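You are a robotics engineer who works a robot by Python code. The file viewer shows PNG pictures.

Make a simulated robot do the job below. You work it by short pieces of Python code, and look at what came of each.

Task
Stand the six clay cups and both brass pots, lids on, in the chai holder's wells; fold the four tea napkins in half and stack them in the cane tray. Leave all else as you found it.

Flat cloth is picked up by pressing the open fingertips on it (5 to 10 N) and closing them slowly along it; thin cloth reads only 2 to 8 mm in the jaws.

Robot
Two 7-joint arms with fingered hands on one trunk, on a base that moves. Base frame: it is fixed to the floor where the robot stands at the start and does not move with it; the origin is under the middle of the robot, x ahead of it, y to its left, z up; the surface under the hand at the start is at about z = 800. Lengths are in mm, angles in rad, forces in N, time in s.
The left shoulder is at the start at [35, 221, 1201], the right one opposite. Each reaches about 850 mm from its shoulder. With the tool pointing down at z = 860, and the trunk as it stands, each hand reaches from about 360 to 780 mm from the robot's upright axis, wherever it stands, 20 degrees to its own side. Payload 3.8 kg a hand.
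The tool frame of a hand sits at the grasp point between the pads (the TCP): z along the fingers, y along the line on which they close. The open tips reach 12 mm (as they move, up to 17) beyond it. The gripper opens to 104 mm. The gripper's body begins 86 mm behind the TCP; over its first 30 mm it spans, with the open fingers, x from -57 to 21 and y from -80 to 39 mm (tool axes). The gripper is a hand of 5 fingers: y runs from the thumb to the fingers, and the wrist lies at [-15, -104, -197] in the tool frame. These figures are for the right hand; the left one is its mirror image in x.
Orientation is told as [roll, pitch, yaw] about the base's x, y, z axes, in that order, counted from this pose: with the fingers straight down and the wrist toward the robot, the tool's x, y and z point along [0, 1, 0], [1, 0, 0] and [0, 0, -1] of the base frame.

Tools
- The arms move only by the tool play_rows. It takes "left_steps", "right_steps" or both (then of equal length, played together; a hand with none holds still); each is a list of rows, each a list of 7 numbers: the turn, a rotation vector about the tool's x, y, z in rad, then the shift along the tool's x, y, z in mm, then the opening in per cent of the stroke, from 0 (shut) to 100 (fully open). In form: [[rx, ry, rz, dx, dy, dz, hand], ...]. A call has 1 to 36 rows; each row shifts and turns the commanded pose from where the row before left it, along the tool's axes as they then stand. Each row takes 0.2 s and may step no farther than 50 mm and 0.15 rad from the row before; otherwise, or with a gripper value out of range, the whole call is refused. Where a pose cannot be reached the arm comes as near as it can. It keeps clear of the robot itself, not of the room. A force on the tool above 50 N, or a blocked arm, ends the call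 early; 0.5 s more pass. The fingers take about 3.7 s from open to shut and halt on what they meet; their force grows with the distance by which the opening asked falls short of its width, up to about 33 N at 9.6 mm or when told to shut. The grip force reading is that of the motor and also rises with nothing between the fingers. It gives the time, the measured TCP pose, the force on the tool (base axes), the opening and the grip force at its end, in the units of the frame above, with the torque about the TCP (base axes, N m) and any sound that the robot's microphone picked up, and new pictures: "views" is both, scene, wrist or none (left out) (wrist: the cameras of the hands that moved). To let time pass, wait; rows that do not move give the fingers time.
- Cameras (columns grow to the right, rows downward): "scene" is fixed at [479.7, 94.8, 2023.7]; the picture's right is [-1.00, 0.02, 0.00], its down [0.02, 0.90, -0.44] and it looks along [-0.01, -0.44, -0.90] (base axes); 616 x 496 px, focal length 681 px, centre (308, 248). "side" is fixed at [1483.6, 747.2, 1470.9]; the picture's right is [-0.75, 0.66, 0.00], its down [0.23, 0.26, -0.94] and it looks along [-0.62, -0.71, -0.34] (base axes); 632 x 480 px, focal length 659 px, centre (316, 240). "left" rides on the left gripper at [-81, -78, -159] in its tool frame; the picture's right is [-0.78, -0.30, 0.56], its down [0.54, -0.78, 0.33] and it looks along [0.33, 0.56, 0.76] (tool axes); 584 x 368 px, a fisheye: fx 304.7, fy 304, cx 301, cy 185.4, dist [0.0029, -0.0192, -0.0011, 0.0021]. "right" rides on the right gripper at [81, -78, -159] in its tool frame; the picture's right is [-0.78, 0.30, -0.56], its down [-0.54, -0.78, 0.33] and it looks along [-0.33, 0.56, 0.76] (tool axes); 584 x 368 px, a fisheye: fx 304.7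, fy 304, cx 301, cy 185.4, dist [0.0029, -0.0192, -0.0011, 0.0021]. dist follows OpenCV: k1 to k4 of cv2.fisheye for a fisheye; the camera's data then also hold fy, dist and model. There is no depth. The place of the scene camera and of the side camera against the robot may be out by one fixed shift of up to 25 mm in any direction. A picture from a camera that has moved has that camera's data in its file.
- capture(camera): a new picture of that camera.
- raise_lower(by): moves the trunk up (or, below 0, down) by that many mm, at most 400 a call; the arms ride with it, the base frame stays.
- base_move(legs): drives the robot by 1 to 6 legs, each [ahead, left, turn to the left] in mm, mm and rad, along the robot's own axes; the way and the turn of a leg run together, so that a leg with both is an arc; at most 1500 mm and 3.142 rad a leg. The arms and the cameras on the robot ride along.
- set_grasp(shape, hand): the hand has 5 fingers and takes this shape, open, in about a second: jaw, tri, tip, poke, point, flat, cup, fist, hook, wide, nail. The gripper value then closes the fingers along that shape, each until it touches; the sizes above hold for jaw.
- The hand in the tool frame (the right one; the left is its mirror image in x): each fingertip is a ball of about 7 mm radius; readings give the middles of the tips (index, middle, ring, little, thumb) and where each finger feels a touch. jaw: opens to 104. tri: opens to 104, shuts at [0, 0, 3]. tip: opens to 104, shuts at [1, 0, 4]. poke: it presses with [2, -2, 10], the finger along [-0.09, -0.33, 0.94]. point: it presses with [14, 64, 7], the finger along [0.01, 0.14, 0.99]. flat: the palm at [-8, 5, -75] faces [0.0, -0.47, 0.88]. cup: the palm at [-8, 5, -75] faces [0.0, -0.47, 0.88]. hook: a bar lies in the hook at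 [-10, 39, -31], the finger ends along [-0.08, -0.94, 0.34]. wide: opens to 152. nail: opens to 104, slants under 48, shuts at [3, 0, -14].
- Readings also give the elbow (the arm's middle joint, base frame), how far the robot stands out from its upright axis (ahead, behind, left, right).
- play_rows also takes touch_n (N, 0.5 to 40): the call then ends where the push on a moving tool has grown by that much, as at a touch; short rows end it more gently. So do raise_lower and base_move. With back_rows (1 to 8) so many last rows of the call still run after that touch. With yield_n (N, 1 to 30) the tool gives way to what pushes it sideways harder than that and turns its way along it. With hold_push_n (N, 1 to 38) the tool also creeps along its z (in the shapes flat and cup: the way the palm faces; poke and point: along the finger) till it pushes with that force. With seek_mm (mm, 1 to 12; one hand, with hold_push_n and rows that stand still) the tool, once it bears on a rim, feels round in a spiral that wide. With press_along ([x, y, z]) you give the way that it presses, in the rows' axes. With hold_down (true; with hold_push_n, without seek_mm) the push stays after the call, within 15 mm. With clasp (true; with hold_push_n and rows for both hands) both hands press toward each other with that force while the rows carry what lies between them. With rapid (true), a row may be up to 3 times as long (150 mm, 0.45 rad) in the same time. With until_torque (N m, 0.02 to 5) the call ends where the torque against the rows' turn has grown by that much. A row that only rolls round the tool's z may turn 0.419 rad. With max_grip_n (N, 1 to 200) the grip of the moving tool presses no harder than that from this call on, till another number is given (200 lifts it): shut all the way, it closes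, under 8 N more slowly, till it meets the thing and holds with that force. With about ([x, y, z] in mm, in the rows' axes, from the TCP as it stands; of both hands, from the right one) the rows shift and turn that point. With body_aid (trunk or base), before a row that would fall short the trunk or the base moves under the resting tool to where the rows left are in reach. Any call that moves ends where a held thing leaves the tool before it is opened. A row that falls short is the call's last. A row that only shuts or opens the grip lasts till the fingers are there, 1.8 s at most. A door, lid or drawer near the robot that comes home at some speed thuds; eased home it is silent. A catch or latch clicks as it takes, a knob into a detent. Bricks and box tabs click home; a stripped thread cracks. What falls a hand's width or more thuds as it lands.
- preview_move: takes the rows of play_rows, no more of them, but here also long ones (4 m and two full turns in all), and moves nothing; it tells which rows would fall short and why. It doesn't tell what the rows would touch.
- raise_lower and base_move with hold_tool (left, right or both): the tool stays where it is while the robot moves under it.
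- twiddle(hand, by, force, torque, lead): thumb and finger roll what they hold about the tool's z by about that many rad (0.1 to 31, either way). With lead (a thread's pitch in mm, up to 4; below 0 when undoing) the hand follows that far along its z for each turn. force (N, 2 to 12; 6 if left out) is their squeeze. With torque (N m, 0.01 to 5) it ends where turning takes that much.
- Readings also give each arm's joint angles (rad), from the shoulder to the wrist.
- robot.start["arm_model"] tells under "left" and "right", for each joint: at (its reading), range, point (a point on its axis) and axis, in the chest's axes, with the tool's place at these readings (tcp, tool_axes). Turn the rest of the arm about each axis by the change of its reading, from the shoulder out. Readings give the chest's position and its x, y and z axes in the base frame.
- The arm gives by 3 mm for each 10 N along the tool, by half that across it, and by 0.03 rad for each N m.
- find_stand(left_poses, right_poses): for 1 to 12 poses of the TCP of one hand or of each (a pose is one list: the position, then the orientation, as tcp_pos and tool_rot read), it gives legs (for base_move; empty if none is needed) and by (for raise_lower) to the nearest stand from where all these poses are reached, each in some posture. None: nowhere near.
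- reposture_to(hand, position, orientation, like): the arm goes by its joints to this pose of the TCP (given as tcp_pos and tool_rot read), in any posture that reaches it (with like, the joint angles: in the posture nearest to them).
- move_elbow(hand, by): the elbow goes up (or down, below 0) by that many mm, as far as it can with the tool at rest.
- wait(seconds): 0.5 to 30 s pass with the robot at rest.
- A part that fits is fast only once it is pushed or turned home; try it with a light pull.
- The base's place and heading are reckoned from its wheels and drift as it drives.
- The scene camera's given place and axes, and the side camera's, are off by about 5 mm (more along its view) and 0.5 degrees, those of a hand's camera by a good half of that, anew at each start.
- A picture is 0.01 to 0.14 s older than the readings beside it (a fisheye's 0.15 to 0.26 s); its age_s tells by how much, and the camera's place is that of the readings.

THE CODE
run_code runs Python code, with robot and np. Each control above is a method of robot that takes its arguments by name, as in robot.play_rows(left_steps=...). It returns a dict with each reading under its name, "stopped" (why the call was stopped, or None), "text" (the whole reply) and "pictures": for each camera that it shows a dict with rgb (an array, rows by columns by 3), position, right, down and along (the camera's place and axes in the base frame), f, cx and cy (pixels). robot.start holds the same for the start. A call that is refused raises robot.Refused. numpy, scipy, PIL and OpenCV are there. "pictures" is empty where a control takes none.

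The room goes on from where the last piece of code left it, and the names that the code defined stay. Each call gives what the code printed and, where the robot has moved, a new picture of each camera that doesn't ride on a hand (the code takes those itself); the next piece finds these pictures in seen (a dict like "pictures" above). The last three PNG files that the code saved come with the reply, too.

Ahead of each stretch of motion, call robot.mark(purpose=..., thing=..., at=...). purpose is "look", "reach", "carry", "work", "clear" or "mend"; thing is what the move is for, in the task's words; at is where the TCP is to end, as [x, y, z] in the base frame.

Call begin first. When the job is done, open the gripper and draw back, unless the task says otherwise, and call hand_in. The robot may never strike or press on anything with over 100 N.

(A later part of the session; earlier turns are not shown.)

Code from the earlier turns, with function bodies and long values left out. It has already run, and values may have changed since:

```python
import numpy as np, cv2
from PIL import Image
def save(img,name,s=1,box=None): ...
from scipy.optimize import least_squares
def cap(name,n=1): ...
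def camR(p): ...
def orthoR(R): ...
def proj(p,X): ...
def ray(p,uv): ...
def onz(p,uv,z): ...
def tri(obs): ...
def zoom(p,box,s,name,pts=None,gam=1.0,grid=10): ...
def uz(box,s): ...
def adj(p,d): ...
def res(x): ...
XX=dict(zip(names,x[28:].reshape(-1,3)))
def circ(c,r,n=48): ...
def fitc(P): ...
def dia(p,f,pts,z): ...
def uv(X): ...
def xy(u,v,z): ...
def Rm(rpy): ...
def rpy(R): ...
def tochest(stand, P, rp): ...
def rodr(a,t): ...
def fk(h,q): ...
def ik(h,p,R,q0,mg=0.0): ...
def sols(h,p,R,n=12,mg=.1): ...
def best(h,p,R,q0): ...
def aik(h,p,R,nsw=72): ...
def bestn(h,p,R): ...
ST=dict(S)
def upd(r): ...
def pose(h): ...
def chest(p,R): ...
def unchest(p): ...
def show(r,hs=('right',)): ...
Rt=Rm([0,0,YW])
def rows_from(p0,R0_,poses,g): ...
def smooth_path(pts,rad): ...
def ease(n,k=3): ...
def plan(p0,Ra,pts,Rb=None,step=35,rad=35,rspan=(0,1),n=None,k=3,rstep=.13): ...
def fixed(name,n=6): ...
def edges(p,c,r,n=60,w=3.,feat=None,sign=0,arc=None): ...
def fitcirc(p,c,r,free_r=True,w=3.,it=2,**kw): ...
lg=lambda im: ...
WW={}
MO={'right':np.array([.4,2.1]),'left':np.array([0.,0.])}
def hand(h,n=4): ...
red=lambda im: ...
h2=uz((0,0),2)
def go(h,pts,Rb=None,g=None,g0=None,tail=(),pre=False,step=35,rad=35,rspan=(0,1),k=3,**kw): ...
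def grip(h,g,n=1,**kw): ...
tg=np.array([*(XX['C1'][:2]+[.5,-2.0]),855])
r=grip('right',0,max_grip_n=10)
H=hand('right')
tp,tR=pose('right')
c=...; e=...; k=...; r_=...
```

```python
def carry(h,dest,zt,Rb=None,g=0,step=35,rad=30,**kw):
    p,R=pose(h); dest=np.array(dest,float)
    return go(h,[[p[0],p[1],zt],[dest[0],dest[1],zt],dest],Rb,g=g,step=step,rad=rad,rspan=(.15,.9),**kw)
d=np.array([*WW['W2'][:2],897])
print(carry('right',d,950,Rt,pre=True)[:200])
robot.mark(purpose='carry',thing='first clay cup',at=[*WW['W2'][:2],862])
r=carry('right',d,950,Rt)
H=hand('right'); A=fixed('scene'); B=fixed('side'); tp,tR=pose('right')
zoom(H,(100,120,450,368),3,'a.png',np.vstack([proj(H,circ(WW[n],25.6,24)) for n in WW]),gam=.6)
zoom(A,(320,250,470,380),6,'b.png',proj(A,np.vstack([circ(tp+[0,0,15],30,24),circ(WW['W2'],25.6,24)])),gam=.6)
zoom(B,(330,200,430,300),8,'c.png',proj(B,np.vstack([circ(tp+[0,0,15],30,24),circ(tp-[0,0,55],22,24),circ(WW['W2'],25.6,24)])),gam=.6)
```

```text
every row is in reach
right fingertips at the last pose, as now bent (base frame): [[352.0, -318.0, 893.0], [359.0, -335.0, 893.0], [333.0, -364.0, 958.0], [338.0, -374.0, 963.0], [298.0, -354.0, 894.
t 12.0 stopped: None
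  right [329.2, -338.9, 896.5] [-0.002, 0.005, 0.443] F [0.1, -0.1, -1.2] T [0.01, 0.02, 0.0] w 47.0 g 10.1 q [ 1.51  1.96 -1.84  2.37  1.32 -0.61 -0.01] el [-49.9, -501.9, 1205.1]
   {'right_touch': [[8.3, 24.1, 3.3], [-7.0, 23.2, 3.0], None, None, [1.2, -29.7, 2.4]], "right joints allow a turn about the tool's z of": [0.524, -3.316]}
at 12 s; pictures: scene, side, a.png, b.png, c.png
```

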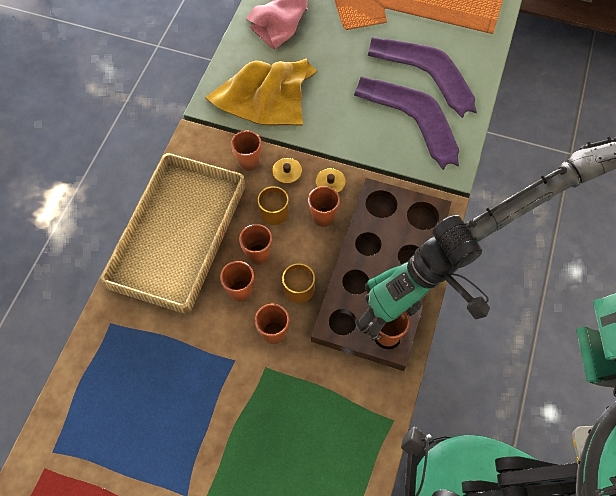

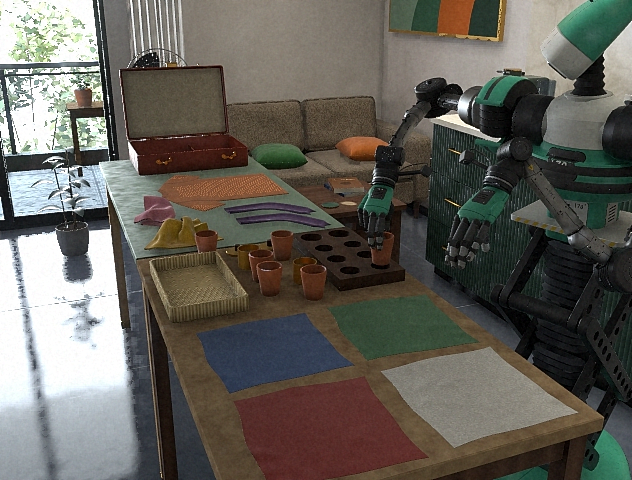

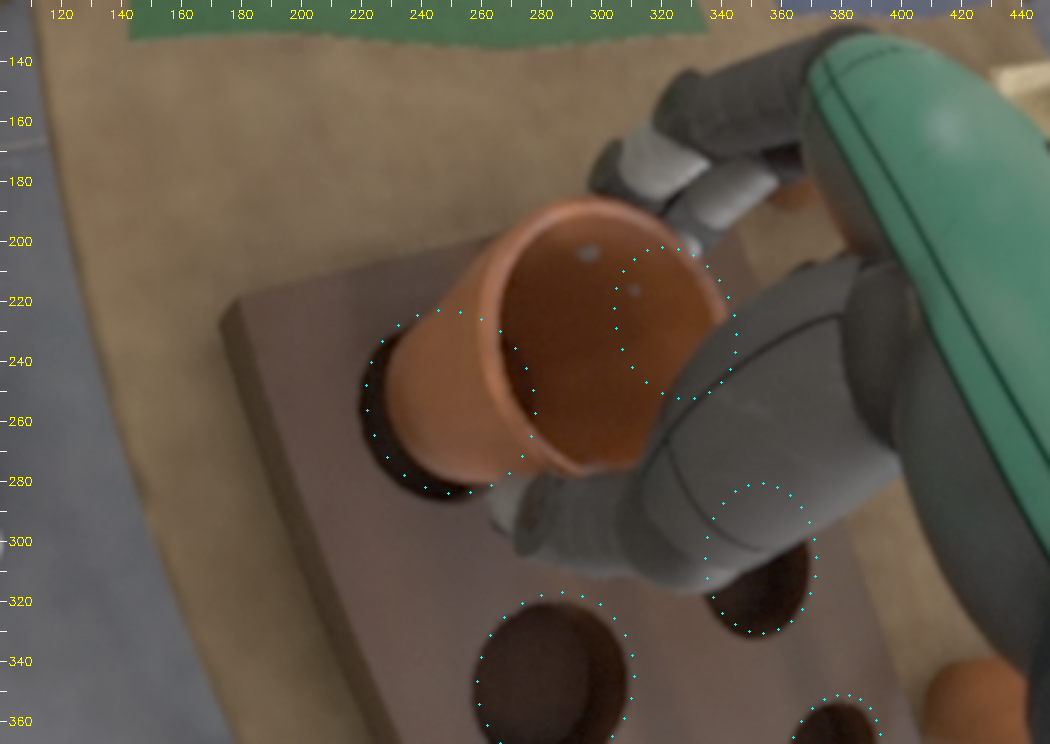

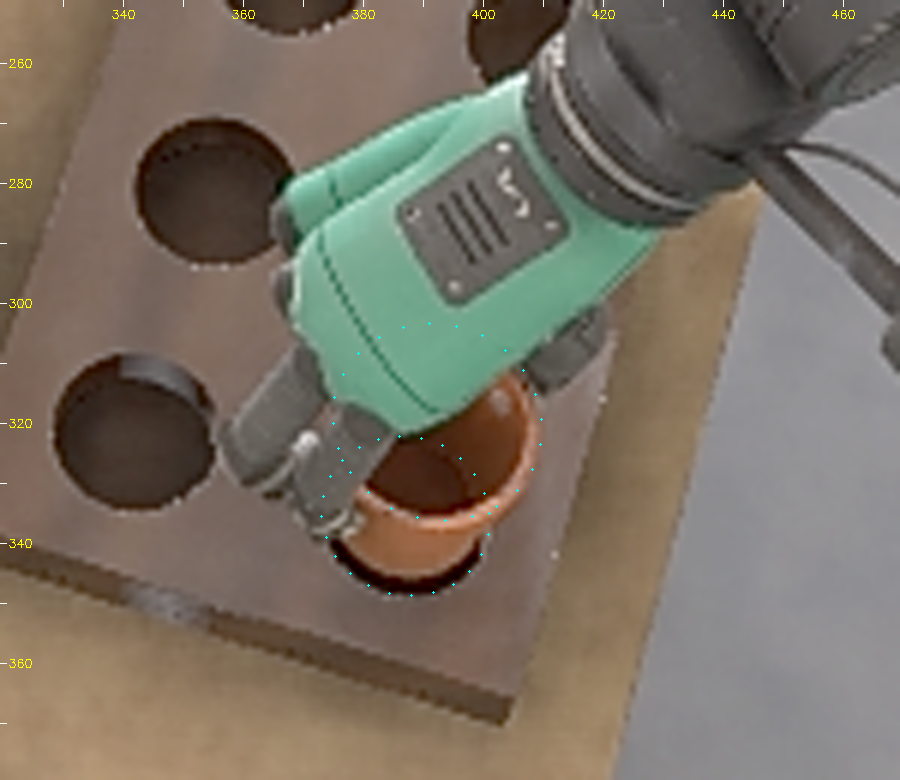

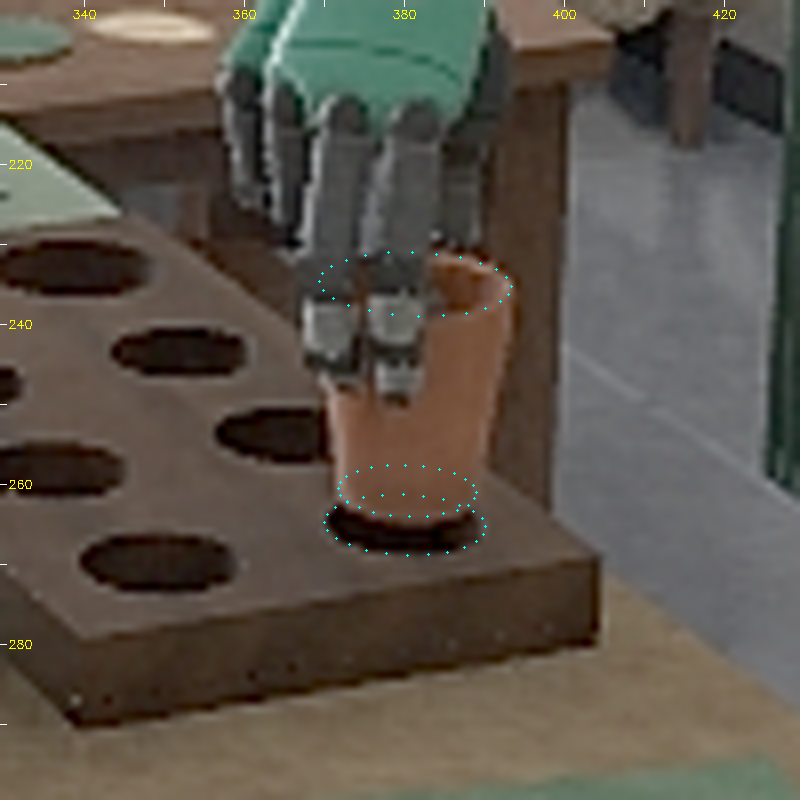

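```python
def pixdist(p,E,c,r):
    "signed distance (px) of edge points from the projected circle"
    P=onz(p,E[:,:2],c[2]); d=P[:,:2]-np.array(c[:2]); d/=np.linalg.norm(d,axis=1)[:,None]
    a=np.arctan2(d[:,1],d[:,0]); cc=lambda a,r:np.c_[c[0]+r*np.cos(a),c[1]+r*np.sin(a),np.full(len(a),c[2])]
    q=proj(p,cc(a,r)); t=proj(p,cc(a+.01,r))-q; nr=np.c_[t[:,1],-t[:,0]]; nr/=np.linalg.norm(nr,axis=1)[:,None]
    return ((E[:,:2]-q)*nr).sum(1)
def register(p,circs,w=5,rot=False):
    "circs: list of (c,r,sign); shifts the hand camera so that the circles fit"
    d=np.zeros(6)
    for it in range(3):
        q=adj(p,d); Es=[]
        for c,r,sg in circs:
            E=edges(q,c,r,sign=sg,w=w if it==0 else 2.5)
            if len(E)>5: Es.append((E[E[:,2]>4],c,r))
        f=lambda x:np.r_[np.concatenate([pixdist(adj(p,x),E,c,r) for E,c,r in Es if len(E)]),x[:3]/8,x[3:]/(.01 if rot else 1e-4)*.3]
        s=least_squares(f,d,loss='cauchy',f_scale=.3,x_scale=[1,1,1,.003,.003,.003]); d=s.x
    return adj(p,d),d,float(np.median(abs(s.fun))),len(s.fun)
WR=lambda n:25.6 if n<'W7' else 31.9
def facing(p,c,half=1.2):
    a=np.arctan2(*(p['position']-c)[[1,0]]); return (a-half,a+half)
redf=lambda im:im[...,0]-.5*im[...,2]
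def foot(cams,c,r,free_r=False,half=1.15,feat=redf,w=3):
    c=np.array(c,float)
    for it in range(2):
        Es=[(p,edges(p,c,r,n=30,w=(w if p.get('model')!='fisheye' else 2*w) if it==0 else 2,feat=feat,sign=-1,arc=facing(p,c,half))) for p in cams]
        f=lambda x:np.concatenate([pixdist(p,E,x[:3],x[3] if free_r else r) for p,E in Es if len(E)]+[[(x[3]-r)*.01]])
        s=least_squares(f,[*c,r],loss='cauchy',f_scale=.3); c=s.x[:3]
    return c,s.x[3],float(np.median(abs(s.fun)))
Hr,d,e,k=register(H,[(WW[n],WR(n),1) for n in WW]); print(d,e,k)
for cs in ([A,B],[A,B,Hr],[A,Hr],[B,Hr]):
    c,r_,e=foot(cs,tp-[0,0,55],22); print((c-WW['W2']).round(1),e,(c-tp).round(1))
c,r_,e=foot([A,B,Hr],tp-[0,0,55],22,True); print((c-WW['W2']).round(1),r_,e)
zoom(Hr,(200,170,350,320),6,'a.png',np.vstack([proj(Hr,circ(WW[n],25.6,24)) for n in WW]+[proj(Hr,circ(c,r_))]),gam=.6)
```

```text
[ 2.011  1.192  0.619  0.    -0.005 -0.004] 0.1745019469409908 143
[ 0.8  1.4 10.1] 0.0978436268004271 [  1.4   1.7 -56.4]
[ 1.5  1.3 10.5] 0.11528967848075757 [  2.2   1.7 -56. ]
[ 1.   1.9 12.2] 0.17340738570863348 [  1.7   2.2 -54.3]
[ 1.6  1.3 10.4] 0.11153594736742559 [  2.3   1.7 -56.1]
[ 1.5  1.3 10.5] 22.014813194197835 0.12544300437905592
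at 12 s; pictures: a.png
```

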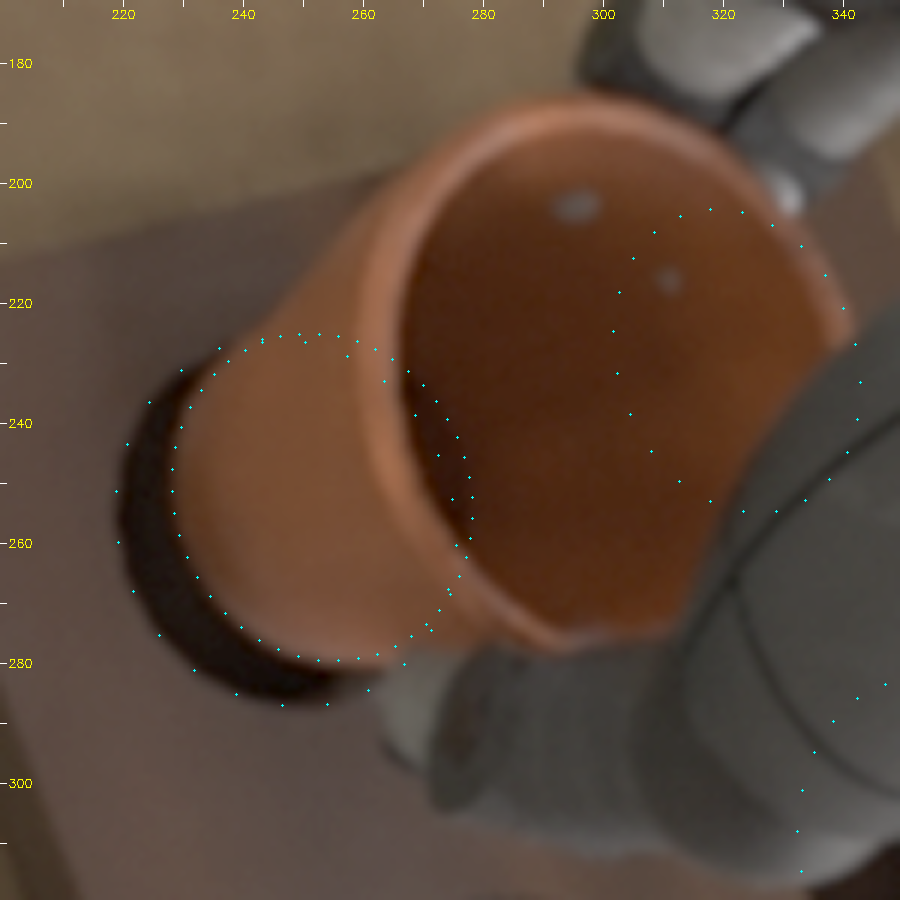

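```python
def lower(h,dxy,depth,g=0,touch=3,first=5,Rb=None,step=5,**kw):
    p,R=pose(h); Rb=R if Rb is None else Rb
    zs=[first]+list(np.linspace(first,depth,int(np.ceil((depth-first)/step))+1)[1:])
    ps=[(p+[dxy[0],dxy[1],-z],Rb) for z in zs]
    r=upd(robot.play_rows(**{h+'_steps':rows_from(p,R,ps,[g]*len(ps))},touch_n=touch,**kw)); show(r,(h,)); return r
r=lower('right',[-1.3,-1.3],40)
H=hand('right'); B=fixed('side'); tp,tR=pose('right')
zoom(H,(150,120,450,368),3,'a.png',None,gam=.6); zoom(B,(330,200,430,300),8,'c.png',None,gam=.6)
```

```text
t 14.1 stopped: stopped in row 8 (right hand): the force on the tool changed by as much as was asked; the commanded pose now lies on the row's line, as far along as the tool got
  right [329.1, -340.1, 865.2] [-0.004, 0.0, 0.443] F [0.1, 0.1, -0.5] T [-0.03, 0.01, -0.01] w 47.2 g 9.8 q [ 1.47  1.91 -1.91  2.32  1.22 -0.51  0.04] el [-37.1, -506.0, 1204.1]
   {'right_touch': [[8.1, 23.7, 2.9], [-7.7, 24.1, 2.8], None, None, [1.0, -30.1, 1.9]], "right joints allow a turn about the tool's z of": [2.443, 0.0], 'stopped in row 8 (right hand)': "the force on the tool changed by as much as was asked; the commanded pose now lies on the row's line, as far along as the tool got"}
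at 14 s; pictures: scene, side, a.png, c.png
```

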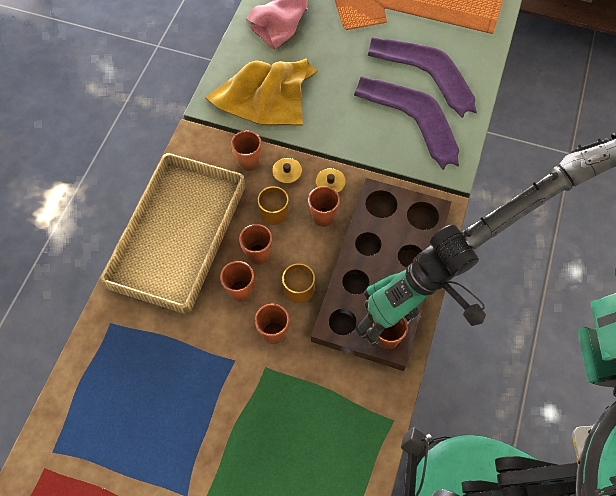

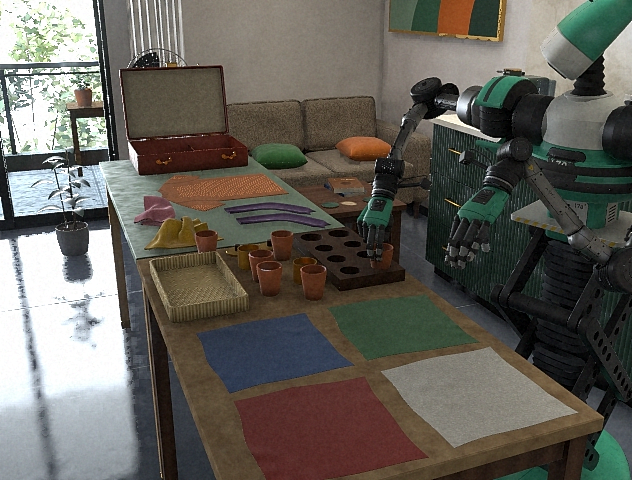

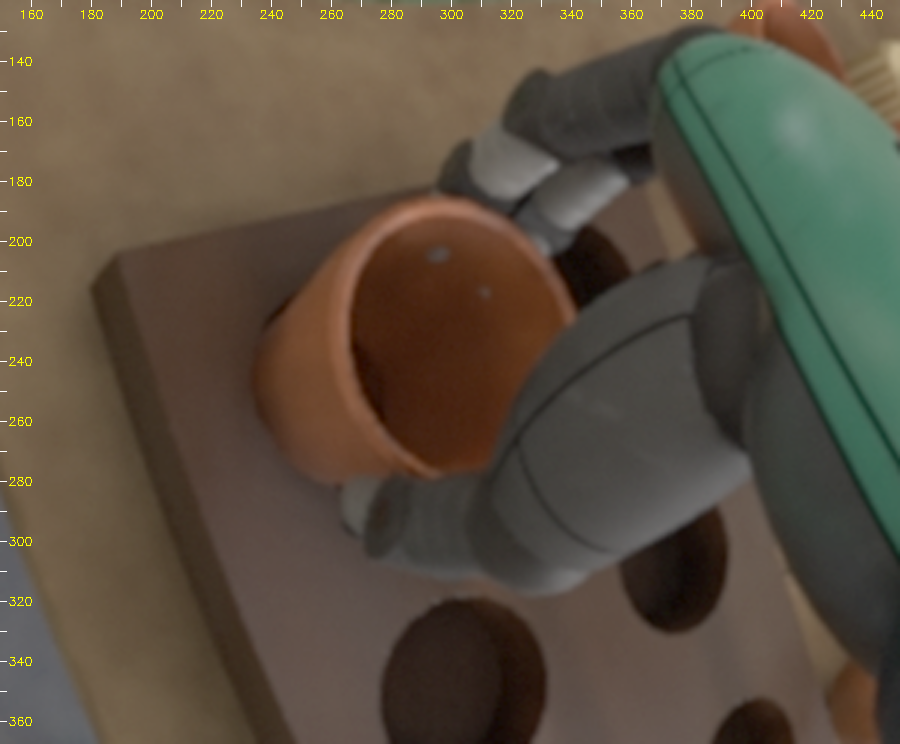

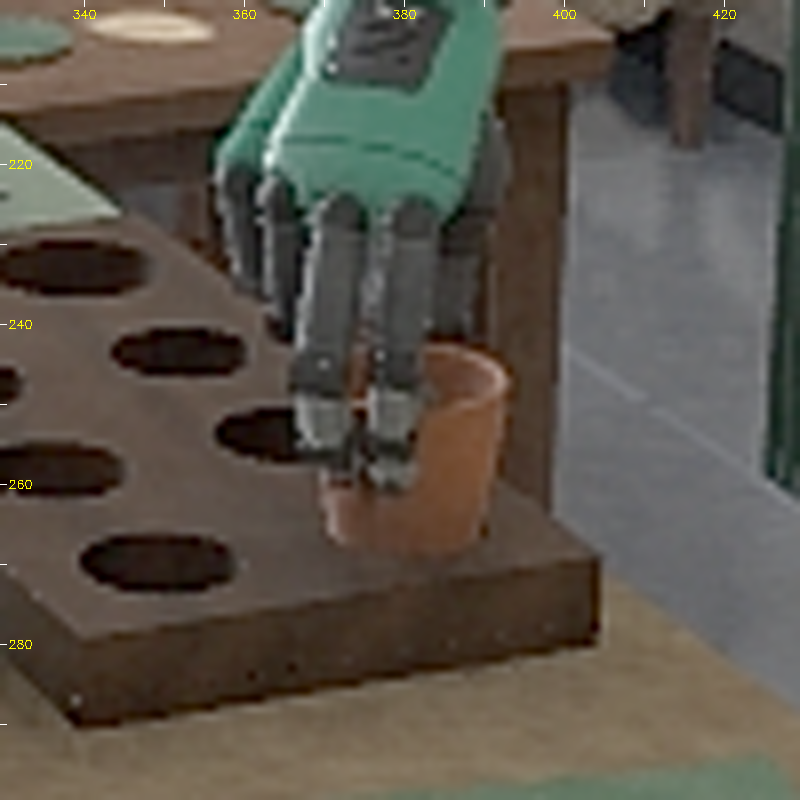

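```python
def release_reach(h,dest,Rb,zt,g_rel,g_end,thing,prev,up=None,step=40):
    p,R=pose(h)
    robot.mark(purpose='clear',thing=prev,at=[float(p[0]),float(p[1]),float(zt)])
    upd(robot.play_rows(**{h+'_steps':[[0,0,0,0,0,0,float(g_rel)]]}))
    print('released: w',ST[h+'_gripper_width'],'F',ST[h+'_ft_force'])
    robot.mark(purpose='reach',thing=thing,at=[float(a) for a in dest])
    p,R=pose(h)
    return go(h,[[p[0],p[1],zt],[dest[0],dest[1],zt],dest],Rb,g=g_end,g0=g_rel,step=step,rad=25,rspan=(.15,.85))
def cupcheck(n,z=870,rr_=26.3):
    global H,tp,tR
    H=hand('right'); tp,tR=pose('right')
    c,r_,e,k=fitcirc(H,[*XX[n][:2],z],rr_,sign=1,w=5); print(n,'in tool',(tR.T@(c-tp)).round(1),round(2*r_,1),round(e,2),k)
    zoom(H,(150,120,450,368),3,'a.png',proj(H,circ(c,r_,24)),gam=.7); return tR.T@(c-tp)
tg=np.array([*(XX['C3'][:2]+[0,-1]),855])
r=release_reach('right',tg,Rt,925,72,78,'second clay cup','first clay cup')
cupcheck('C3')
A=fixed('scene'); B=fixed('side')
zoom(B,(330,200,430,300),8,'c.png',proj(B,circ(WW['W2']+[0,0,48],30,24)),gam=.6)
```

```text
released: w 73.5 F [-0.1, 0.0, 0.3]
t 18.9 stopped: None
  right [604.4, -445.6, 854.3] [0.005, 0.002, 0.449] F [-0.3, -0.1, -0.1] T [0.02, -0.05, 0.0] w 79.2 g 0.0 q [ 1.36  1.01 -1.58  0.94  2.06 -0.75 -0.78] el [207.0, -452.9, 1149.1]
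   {"right joints allow a turn about the tool's z of": [0.175, -0.349]}
C3 in tool [ -0.2   1.  -15.7] 51.7 0.24 16
at 19 s; pictures: scene, side, a.png, c.png
```

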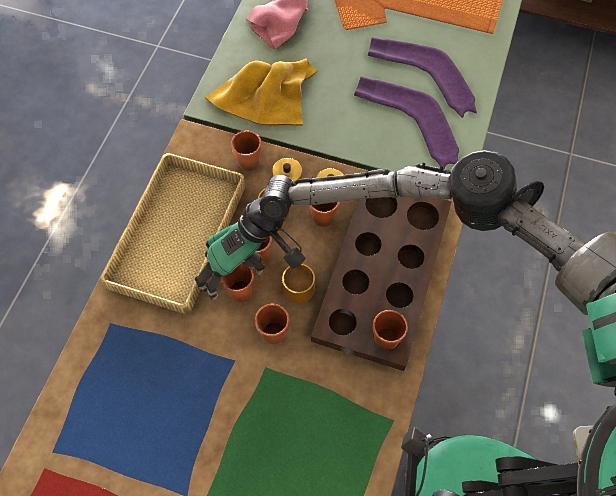

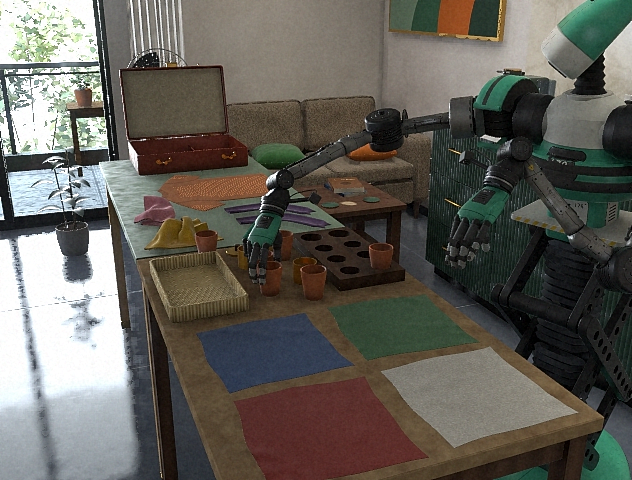

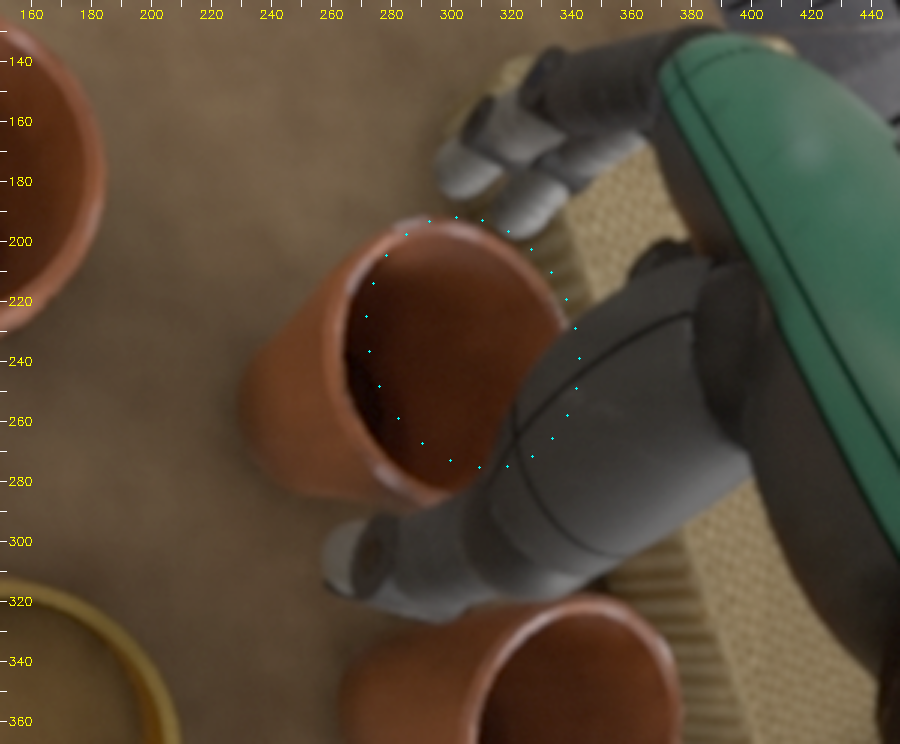

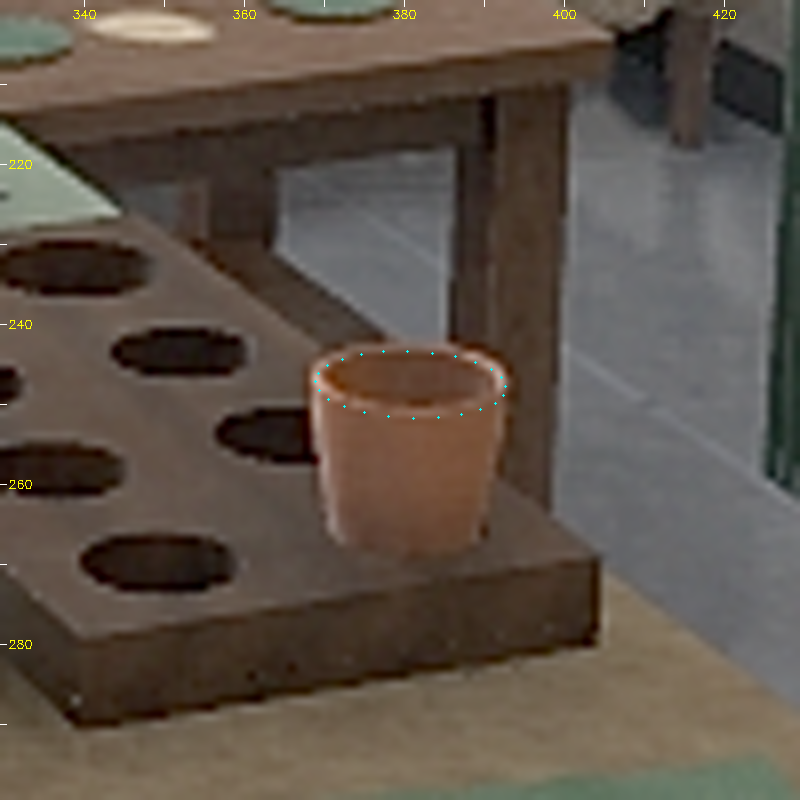

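```python
FILLED=['W2']
def footcheck(wn,dz=56,r0=22,feat=redf,usehand=True):
    global H,A,B,Hr,tp,tR
    H=hand('right'); A=fixed('scene'); B=fixed('side'); tp,tR=pose('right')
    Hr,d,e,k=register(H,[(WW[n],WR(n),1) for n in WW if n not in FILLED]); print('reg',d[:3].round(1),round(e,2),k)
    c0=tp+[1.5,1,-dz]; out=[]
    for cs in ([A,B],[A,Hr],[B,Hr],[A,B,Hr]):
        try:
            c,r_,e=foot(cs,c0,r0,feat=feat); print('  foot-well',(c-WW[wn]).round(1),round(e,2))
        except Exception as ex: print(ex)
    ims=[]
    for p,half,s in ((Hr,60,4),(A,30,8),(B,30,8)):
        q=proj(p,WW[wn]+[0,0,15])[0].round().astype(int)
        zoom(p,(q[0]-half,q[1]-half,q[0]+half,q[1]+half),s,'/tmp/t.png',np.vstack([proj(p,circ(WW[wn],WR(wn),24)),proj(p,circ(c,r0,40))]),gam=.6,grid=0); ims.append(np.array(Image.open('/tmp/t.png')))
    hh=min(i.shape[0] for i in ims); Image.fromarray(np.hstack([i[:hh] for i in ims])).save('a.png')
    return c-WW[wn]
r=grip('right',0,max_grip_n=10)
assert 40<ST['right_gripper_width']<55
robot.mark(purpose='carry',thing='second clay cup',at=[*WW['W4'][:2],865])
r=carry('right',[*(WW['W4'][:2]+[-1.5,-1.5]),897],952,Rt)
off=footcheck('W4')
```

```text
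t 21.2 stopped: None
  right [604.3, -446.1, 854.1] [0.003, 0.002, 0.449] F [0.2, 0.3, 0.2] T [-0.01, -0.01, -0.01] w 45.5 g 9.8 q [ 1.36  1.01 -1.58  0.94  2.06 -0.74 -0.78] el [207.0, -452.9, 1149.1]
   {'left_mean force': [0.01, -0.23, -0.16], 'right_mean force': [-0.15, 0.03, 0.29], 'right_touch': [[8.2, 21.9, 3.7], [-5.8, 21.6, 3.5], None, None, [1.1, -32.4, 2.3]], "right joints allow a turn about the tool's z of": [0.175, -0.349]}
   tips [[9.3, 27.7, 4.1], [-7.3, 25.9, 4.1], [-24.8, -7.2, -60.2], [-35.9, -6.7, -65.6], [0.2, -37.7, 2.6]]
t 24.8 stopped: None
  right [299.6, -419.8, 896.9] [0.0, 0.002, 0.443] F [0.2, 0.1, -1.0] T [-0.01, 0.01, 0.01] w 46.0 g 10.0 q [ 1.56  2.14 -1.85  2.23  1.72 -0.65 -0.54] el [-97.9, -481.9, 1205.0]
   {'right_touch': [[9.1, 22.2, 3.5], [-6.5, 20.9, 3.1], None, None, [0.9, -32.5, 2.2]], "right joints allow a turn about the tool's z of": [1.047, -3.142]}
reg [0.4 0.6 0. ] 0.2 177
  foot-well [-2.3 -1.8 10.8] 0.09
  foot-well [-2.3 -1.6 11.5] 0.11
  foot-well [-2.1 -1.8 11. ] 0.11
  foot-well [-2.1 -1.7 11. ] 0.1
at 25 s; pictures: scene, side, t.png, a.png
```

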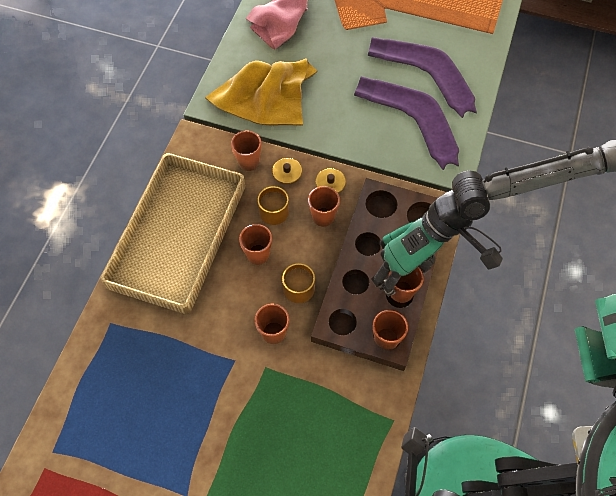

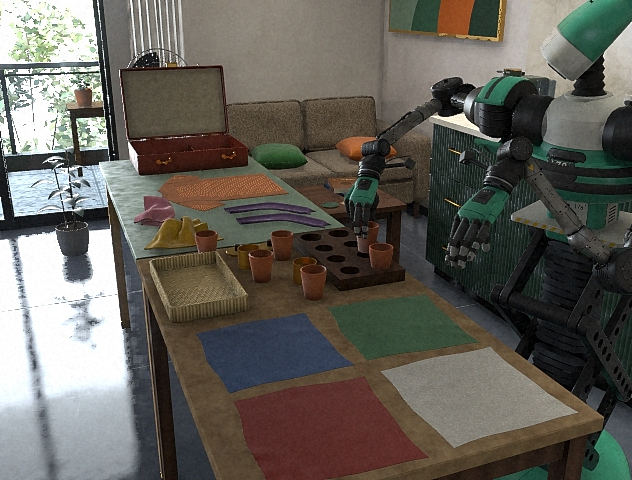

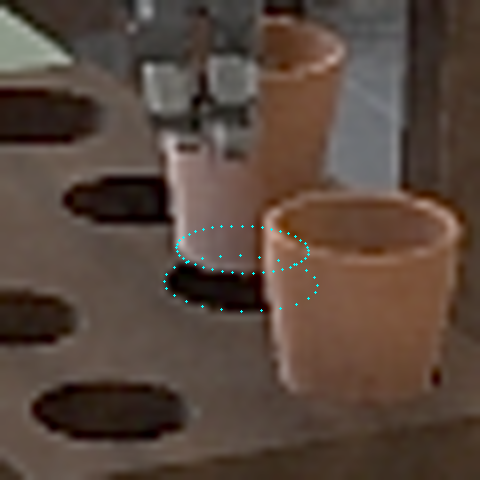

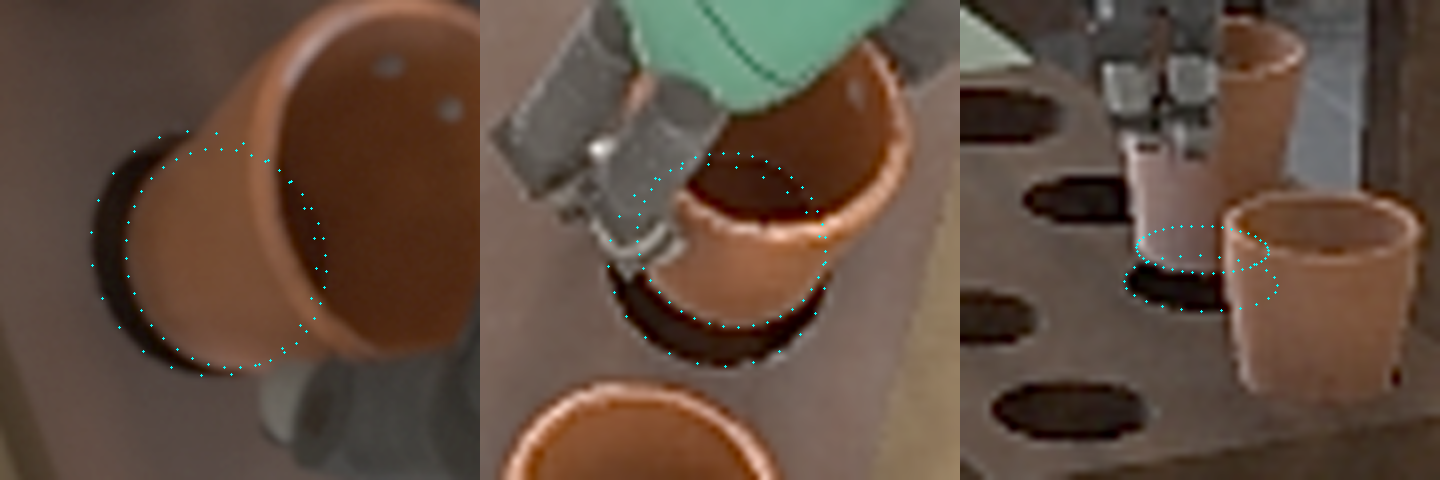

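```python
def seat_cup(off):
    z0=pose('right')[0][2]
    r=lower('right',-off[:2],off[2]+27)
    sunk=z0-pose('right')[0][2]-off[2]; print('sunk',sunk); return sunk
def cupcheck(n,z=870,rr_=26.3):
    global H,tp,tR
    H=hand('right'); tp,tR=pose('right')
    c0=tp+tR@[2.5,-3.5,0]; c0[2]=z
    c,r_,e,k=fitcirc(H,c0,rr_,sign=1,w=5); print(n,'in tool',(tR.T@(c-tp)).round(1),round(2*r_,1),round(e,2),k)
    zoom(H,(150,120,450,368),2,'a.png',proj(H,circ(c,r_,24)),gam=.7); return tR.T@(c-tp)
s=seat_cup(off); assert 18.5<s<25
FILLED.append('W4')
tg=np.array([*(XX['C2'][:2]+[-1,-1]),855])
r=release_reach('right',tg,Rt,925,72,78,'third clay cup','second clay cup')
cupcheck('C2')
```

```text
t 27.1 stopped: stopped in row 8 (right hand): the force on the tool changed by as much as was asked; the commanded pose now lies on the row's line, as far along as the tool got
  right [302.0, -417.6, 864.4] [0.0, 0.004, 0.443] F [0.2, -0.1, -1.0] T [0.04, 0.02, 0.02] w 46.2 g 9.7 q [ 1.56  2.08 -1.96  2.18  1.66 -0.56 -0.54] el [-84.0, -489.9, 1202.1]
   {'right_touch': [[8.4, 21.7, 3.0], [-6.1, 20.4, 3.1], None, None, [1.6, -32.6, 1.9]], "right joints allow a turn about the tool's z of": [0.175, -3.142], 'stopped in row 8 (right hand)': "the force on the tool changed by as much as was asked; the commanded pose now lies on the row's line, as far along as the tool got"}
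sunk 21.467820774269512
released: w 75.0 F [0.0, -0.1, 0.2]
t 31.5 stopped: None
  right [538.5, -359.5, 855.0] [-0.002, 0.0, 0.445] F [0.3, 0.0, -0.1] T [0.01, 0.03, 0.01] w 80.8 g 0.1 q [ 1.4   1.25 -1.68  1.56  1.61 -0.58 -0.2 ] el [150.1, -489.0, 1168.0]
   {"right joints allow a turn about the tool's z of": [0.0, -1.571]}
C2 in tool [  1.8  -2.8 -15. ] 52.6 0.08 41
at 31 s; pictures: scene, side, a.png
```

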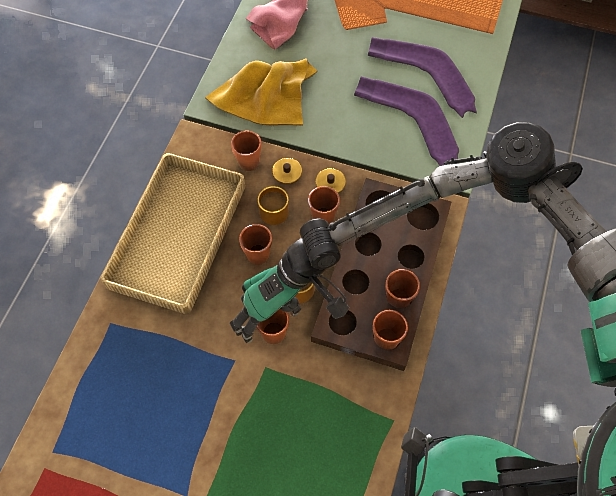

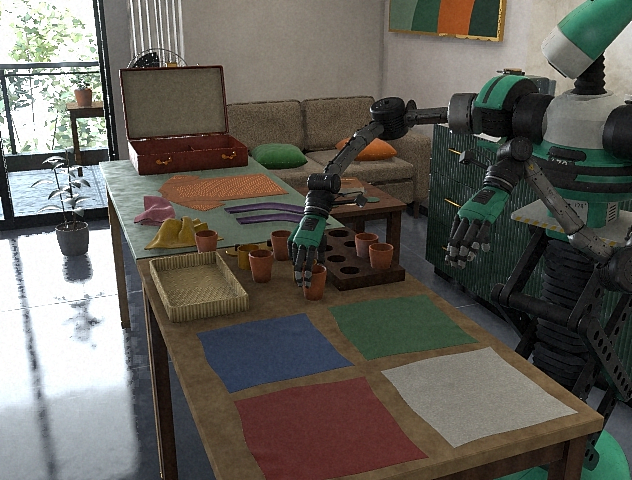

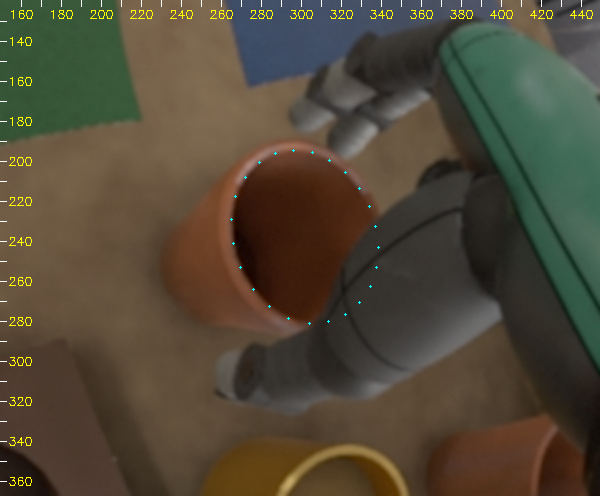

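```python
r=grip('right',0,max_grip_n=10)
assert 40<ST['right_gripper_width']<55
robot.mark(purpose='carry',thing='third clay cup',at=[*WW['W6'][:2],865])
r=carry('right',[*(WW['W6'][:2]+[0,0]),897],958,Rt)
off=footcheck('W6')
```

```text
t 34.0 stopped: None
  right [538.4, -360.0, 856.1] [-0.003, -0.001, 0.445] F [0.0, -0.4, 0.1] T [0.01, 0.01, 0.01] w 47.5 g 9.1 q [ 1.4   1.25 -1.68  1.56  1.61 -0.58 -0.2 ] el [150.1, -489.0, 1168.0]
   {'left_mean force': [0.11, -0.15, -0.26], 'right_mean force': [-0.06, -0.11, 0.23], 'right_touch': [[7.1, 21.5, 3.0], [-6.9, 20.6, 3.1], None, None, [1.8, -32.6, 1.3]], "right joints allow a turn about the tool's z of": [0.0, -1.571]}
   tips [[8.9, 27.0, 3.7], [-9.3, 25.8, 3.8], [-25.0, -7.1, -61.0], [-35.9, -7.9, -66.6], [0.1, -38.1, 3.2]]
t 37.5 stopped: None
  right [272.3, -499.5, 896.1] [0.005, 0.002, 0.445] F [-0.2, -0.3, -1.0] T [0.04, -0.04, 0.01] w 46.8 g 10.0 q [ 1.67  2.22 -1.89  2.01  1.94 -0.82 -0.89] el [-117.9, -471.0, 1187.0]
   {'right_touch': [[5.8, 22.2, 2.7], [-8.5, 21.3, 3.7], None, None, [1.0, -33.2, 1.5]], "right joints allow a turn about the tool's z of": [0.524, -2.793]}
reg [ 0.9 -0.1  2.2] 0.11 229
  foot-well [-1.6 -1.1  8. ] 0.15
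  foot-well [-1.6 -0.7  9.1] 0.19
  foot-well [-1.3 -0.7  8.3] 0.13
  foot-well [-1.4 -0.8  8.4] 0.12
at 37 s; pictures: scene, side, t.png, a.png
```

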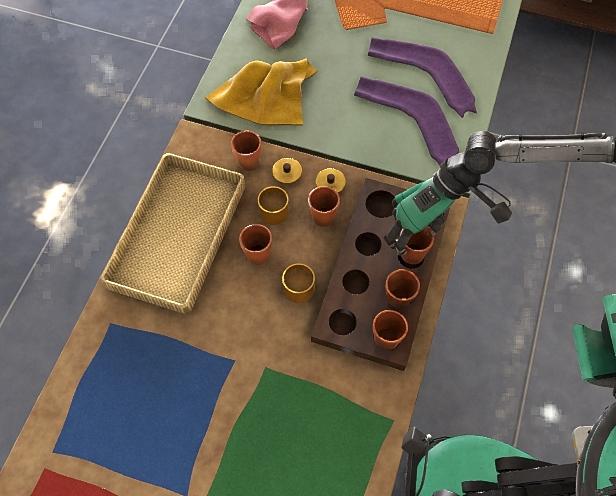

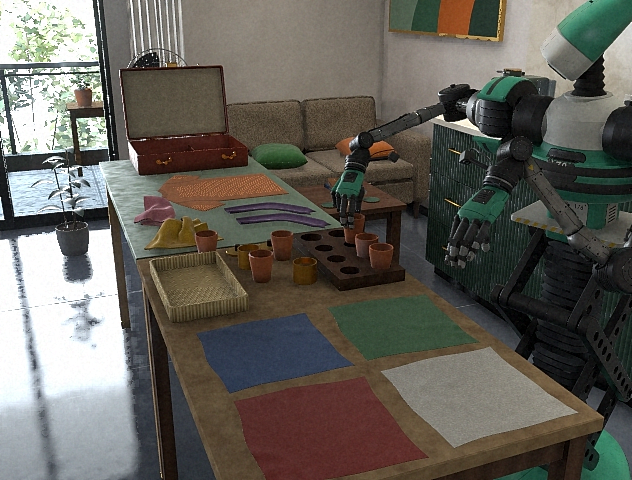

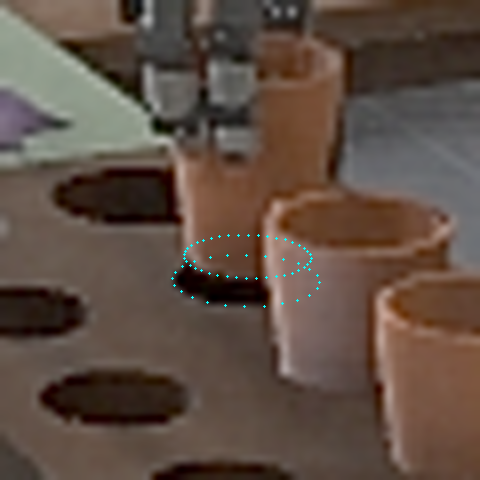

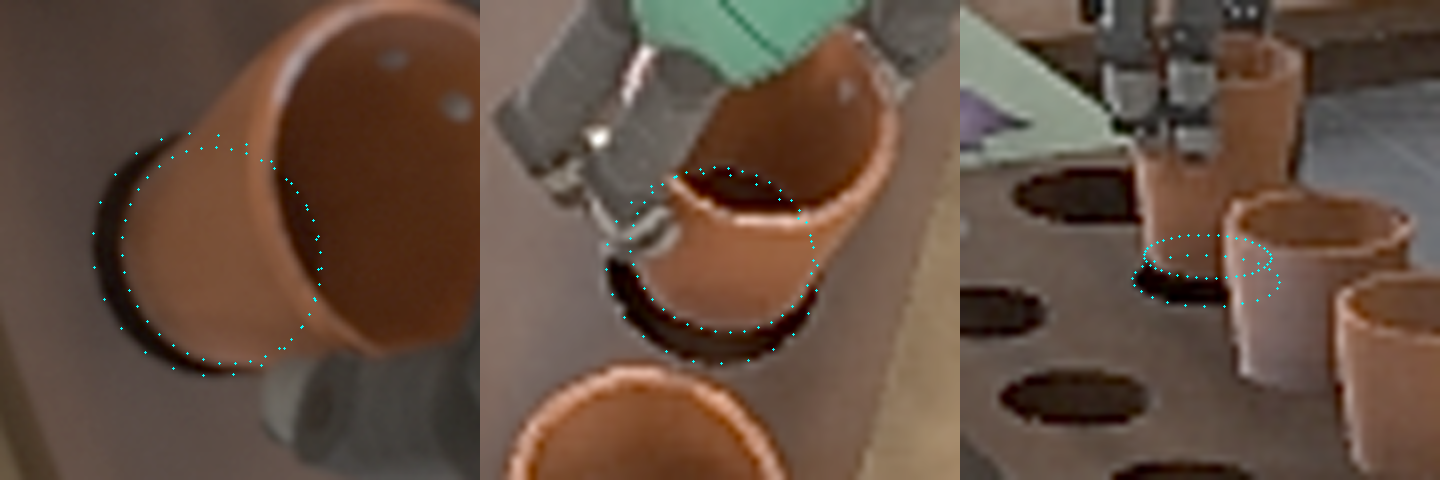

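```python
s=seat_cup(off); assert 18.5<s<25
FILLED.append('W6')
yel=lambda im:im[...,0]+im[...,1]-2*im[...,2]
for n in ['P1','P2']:
    for p_ in (A,B):
        c,r_,e,k=fitcirc(p_,[*XX[n][:2],850],30,feat=yel,sign=-1,w=2.5); print(n,c.round(1),2*r_,e,k)
    c,r_,e=foot([A,B],[*XX[n][:2],800],30,True,feat=yel); print('  foot',c.round(1),2*r_,e)
tg=np.array([*(XX['P1'][:2]+[0,-1]),839])
r=release_reach('right',tg,Rt,925,72,82,'first brass pot','third clay cup')
H=hand('right'); tp,tR=pose('right')
zoom(H,(150,120,450,368),4,'a.png',proj(H,circ([*XX['P1'][:2],850],30,24)),gam=.7)
```

```text
t 39.8 stopped: stopped in row 8 (right hand): the force on the tool changed by as much as was asked; the commanded pose now lies on the row's line, as far along as the tool got
  right [274.5, -498.7, 866.0] [0.004, 0.002, 0.445] F [0.3, -0.4, 1.0] T [-0.04, 0.04, 0.0] w 46.5 g 10.2 q [ 1.68  2.18 -1.98  1.97  1.94 -0.74 -0.94] el [-107.8, -476.1, 1183.9]
   {'right_touch': [[8.5, 22.1, 2.1], [-7.2, 21.2, 3.3], None, None, [2.0, -33.8, 1.5]], "right joints allow a turn about the tool's z of": [0.349, -2.618], 'stopped in row 8 (right hand)': "the force on the tool changed by as much as was asked; the commanded pose now lies on the row's line, as far along as the tool got"}
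sunk 21.724179029280094
P1 [ 491.4 -448.1  850. ] 63.99440984318125 0.19348886969237 60
P1 [ 491.6 -447.2  850. ] 62.15212022926906 0.434620530571193 42
  foot [ 491.1 -448.4  800.3] 59.98568925367047 0.07819804315717241
P2 [ 539.7 -619.9  850. ] 64.14732470762291 0.25990595944957917 60
P2 [ 540.8 -620.9  850. ] 58.71233026803972 1.582342880937139 36
  foot [ 539.3 -618.6  798.2] 55.684488742399544 0.11993694961915694
released: w 75.0 F [0.2, 0.1, 0.3]
t 44.1 stopped: None
  right [490.8, -448.1, 839.9] [0.0, -0.002, 0.446] F [0.2, 0.1, 0.4] T [-0.03, 0.06, 0.0] w 84.5 g 0.1 q [ 1.42  1.42 -1.77  1.51  1.96 -0.56 -0.63] el [104.1, -506.0, 1176.1]
   {"right joints allow a turn about the tool's z of": [0.0, -1.571]}
at 44 s; pictures: scene, side, a.png
```

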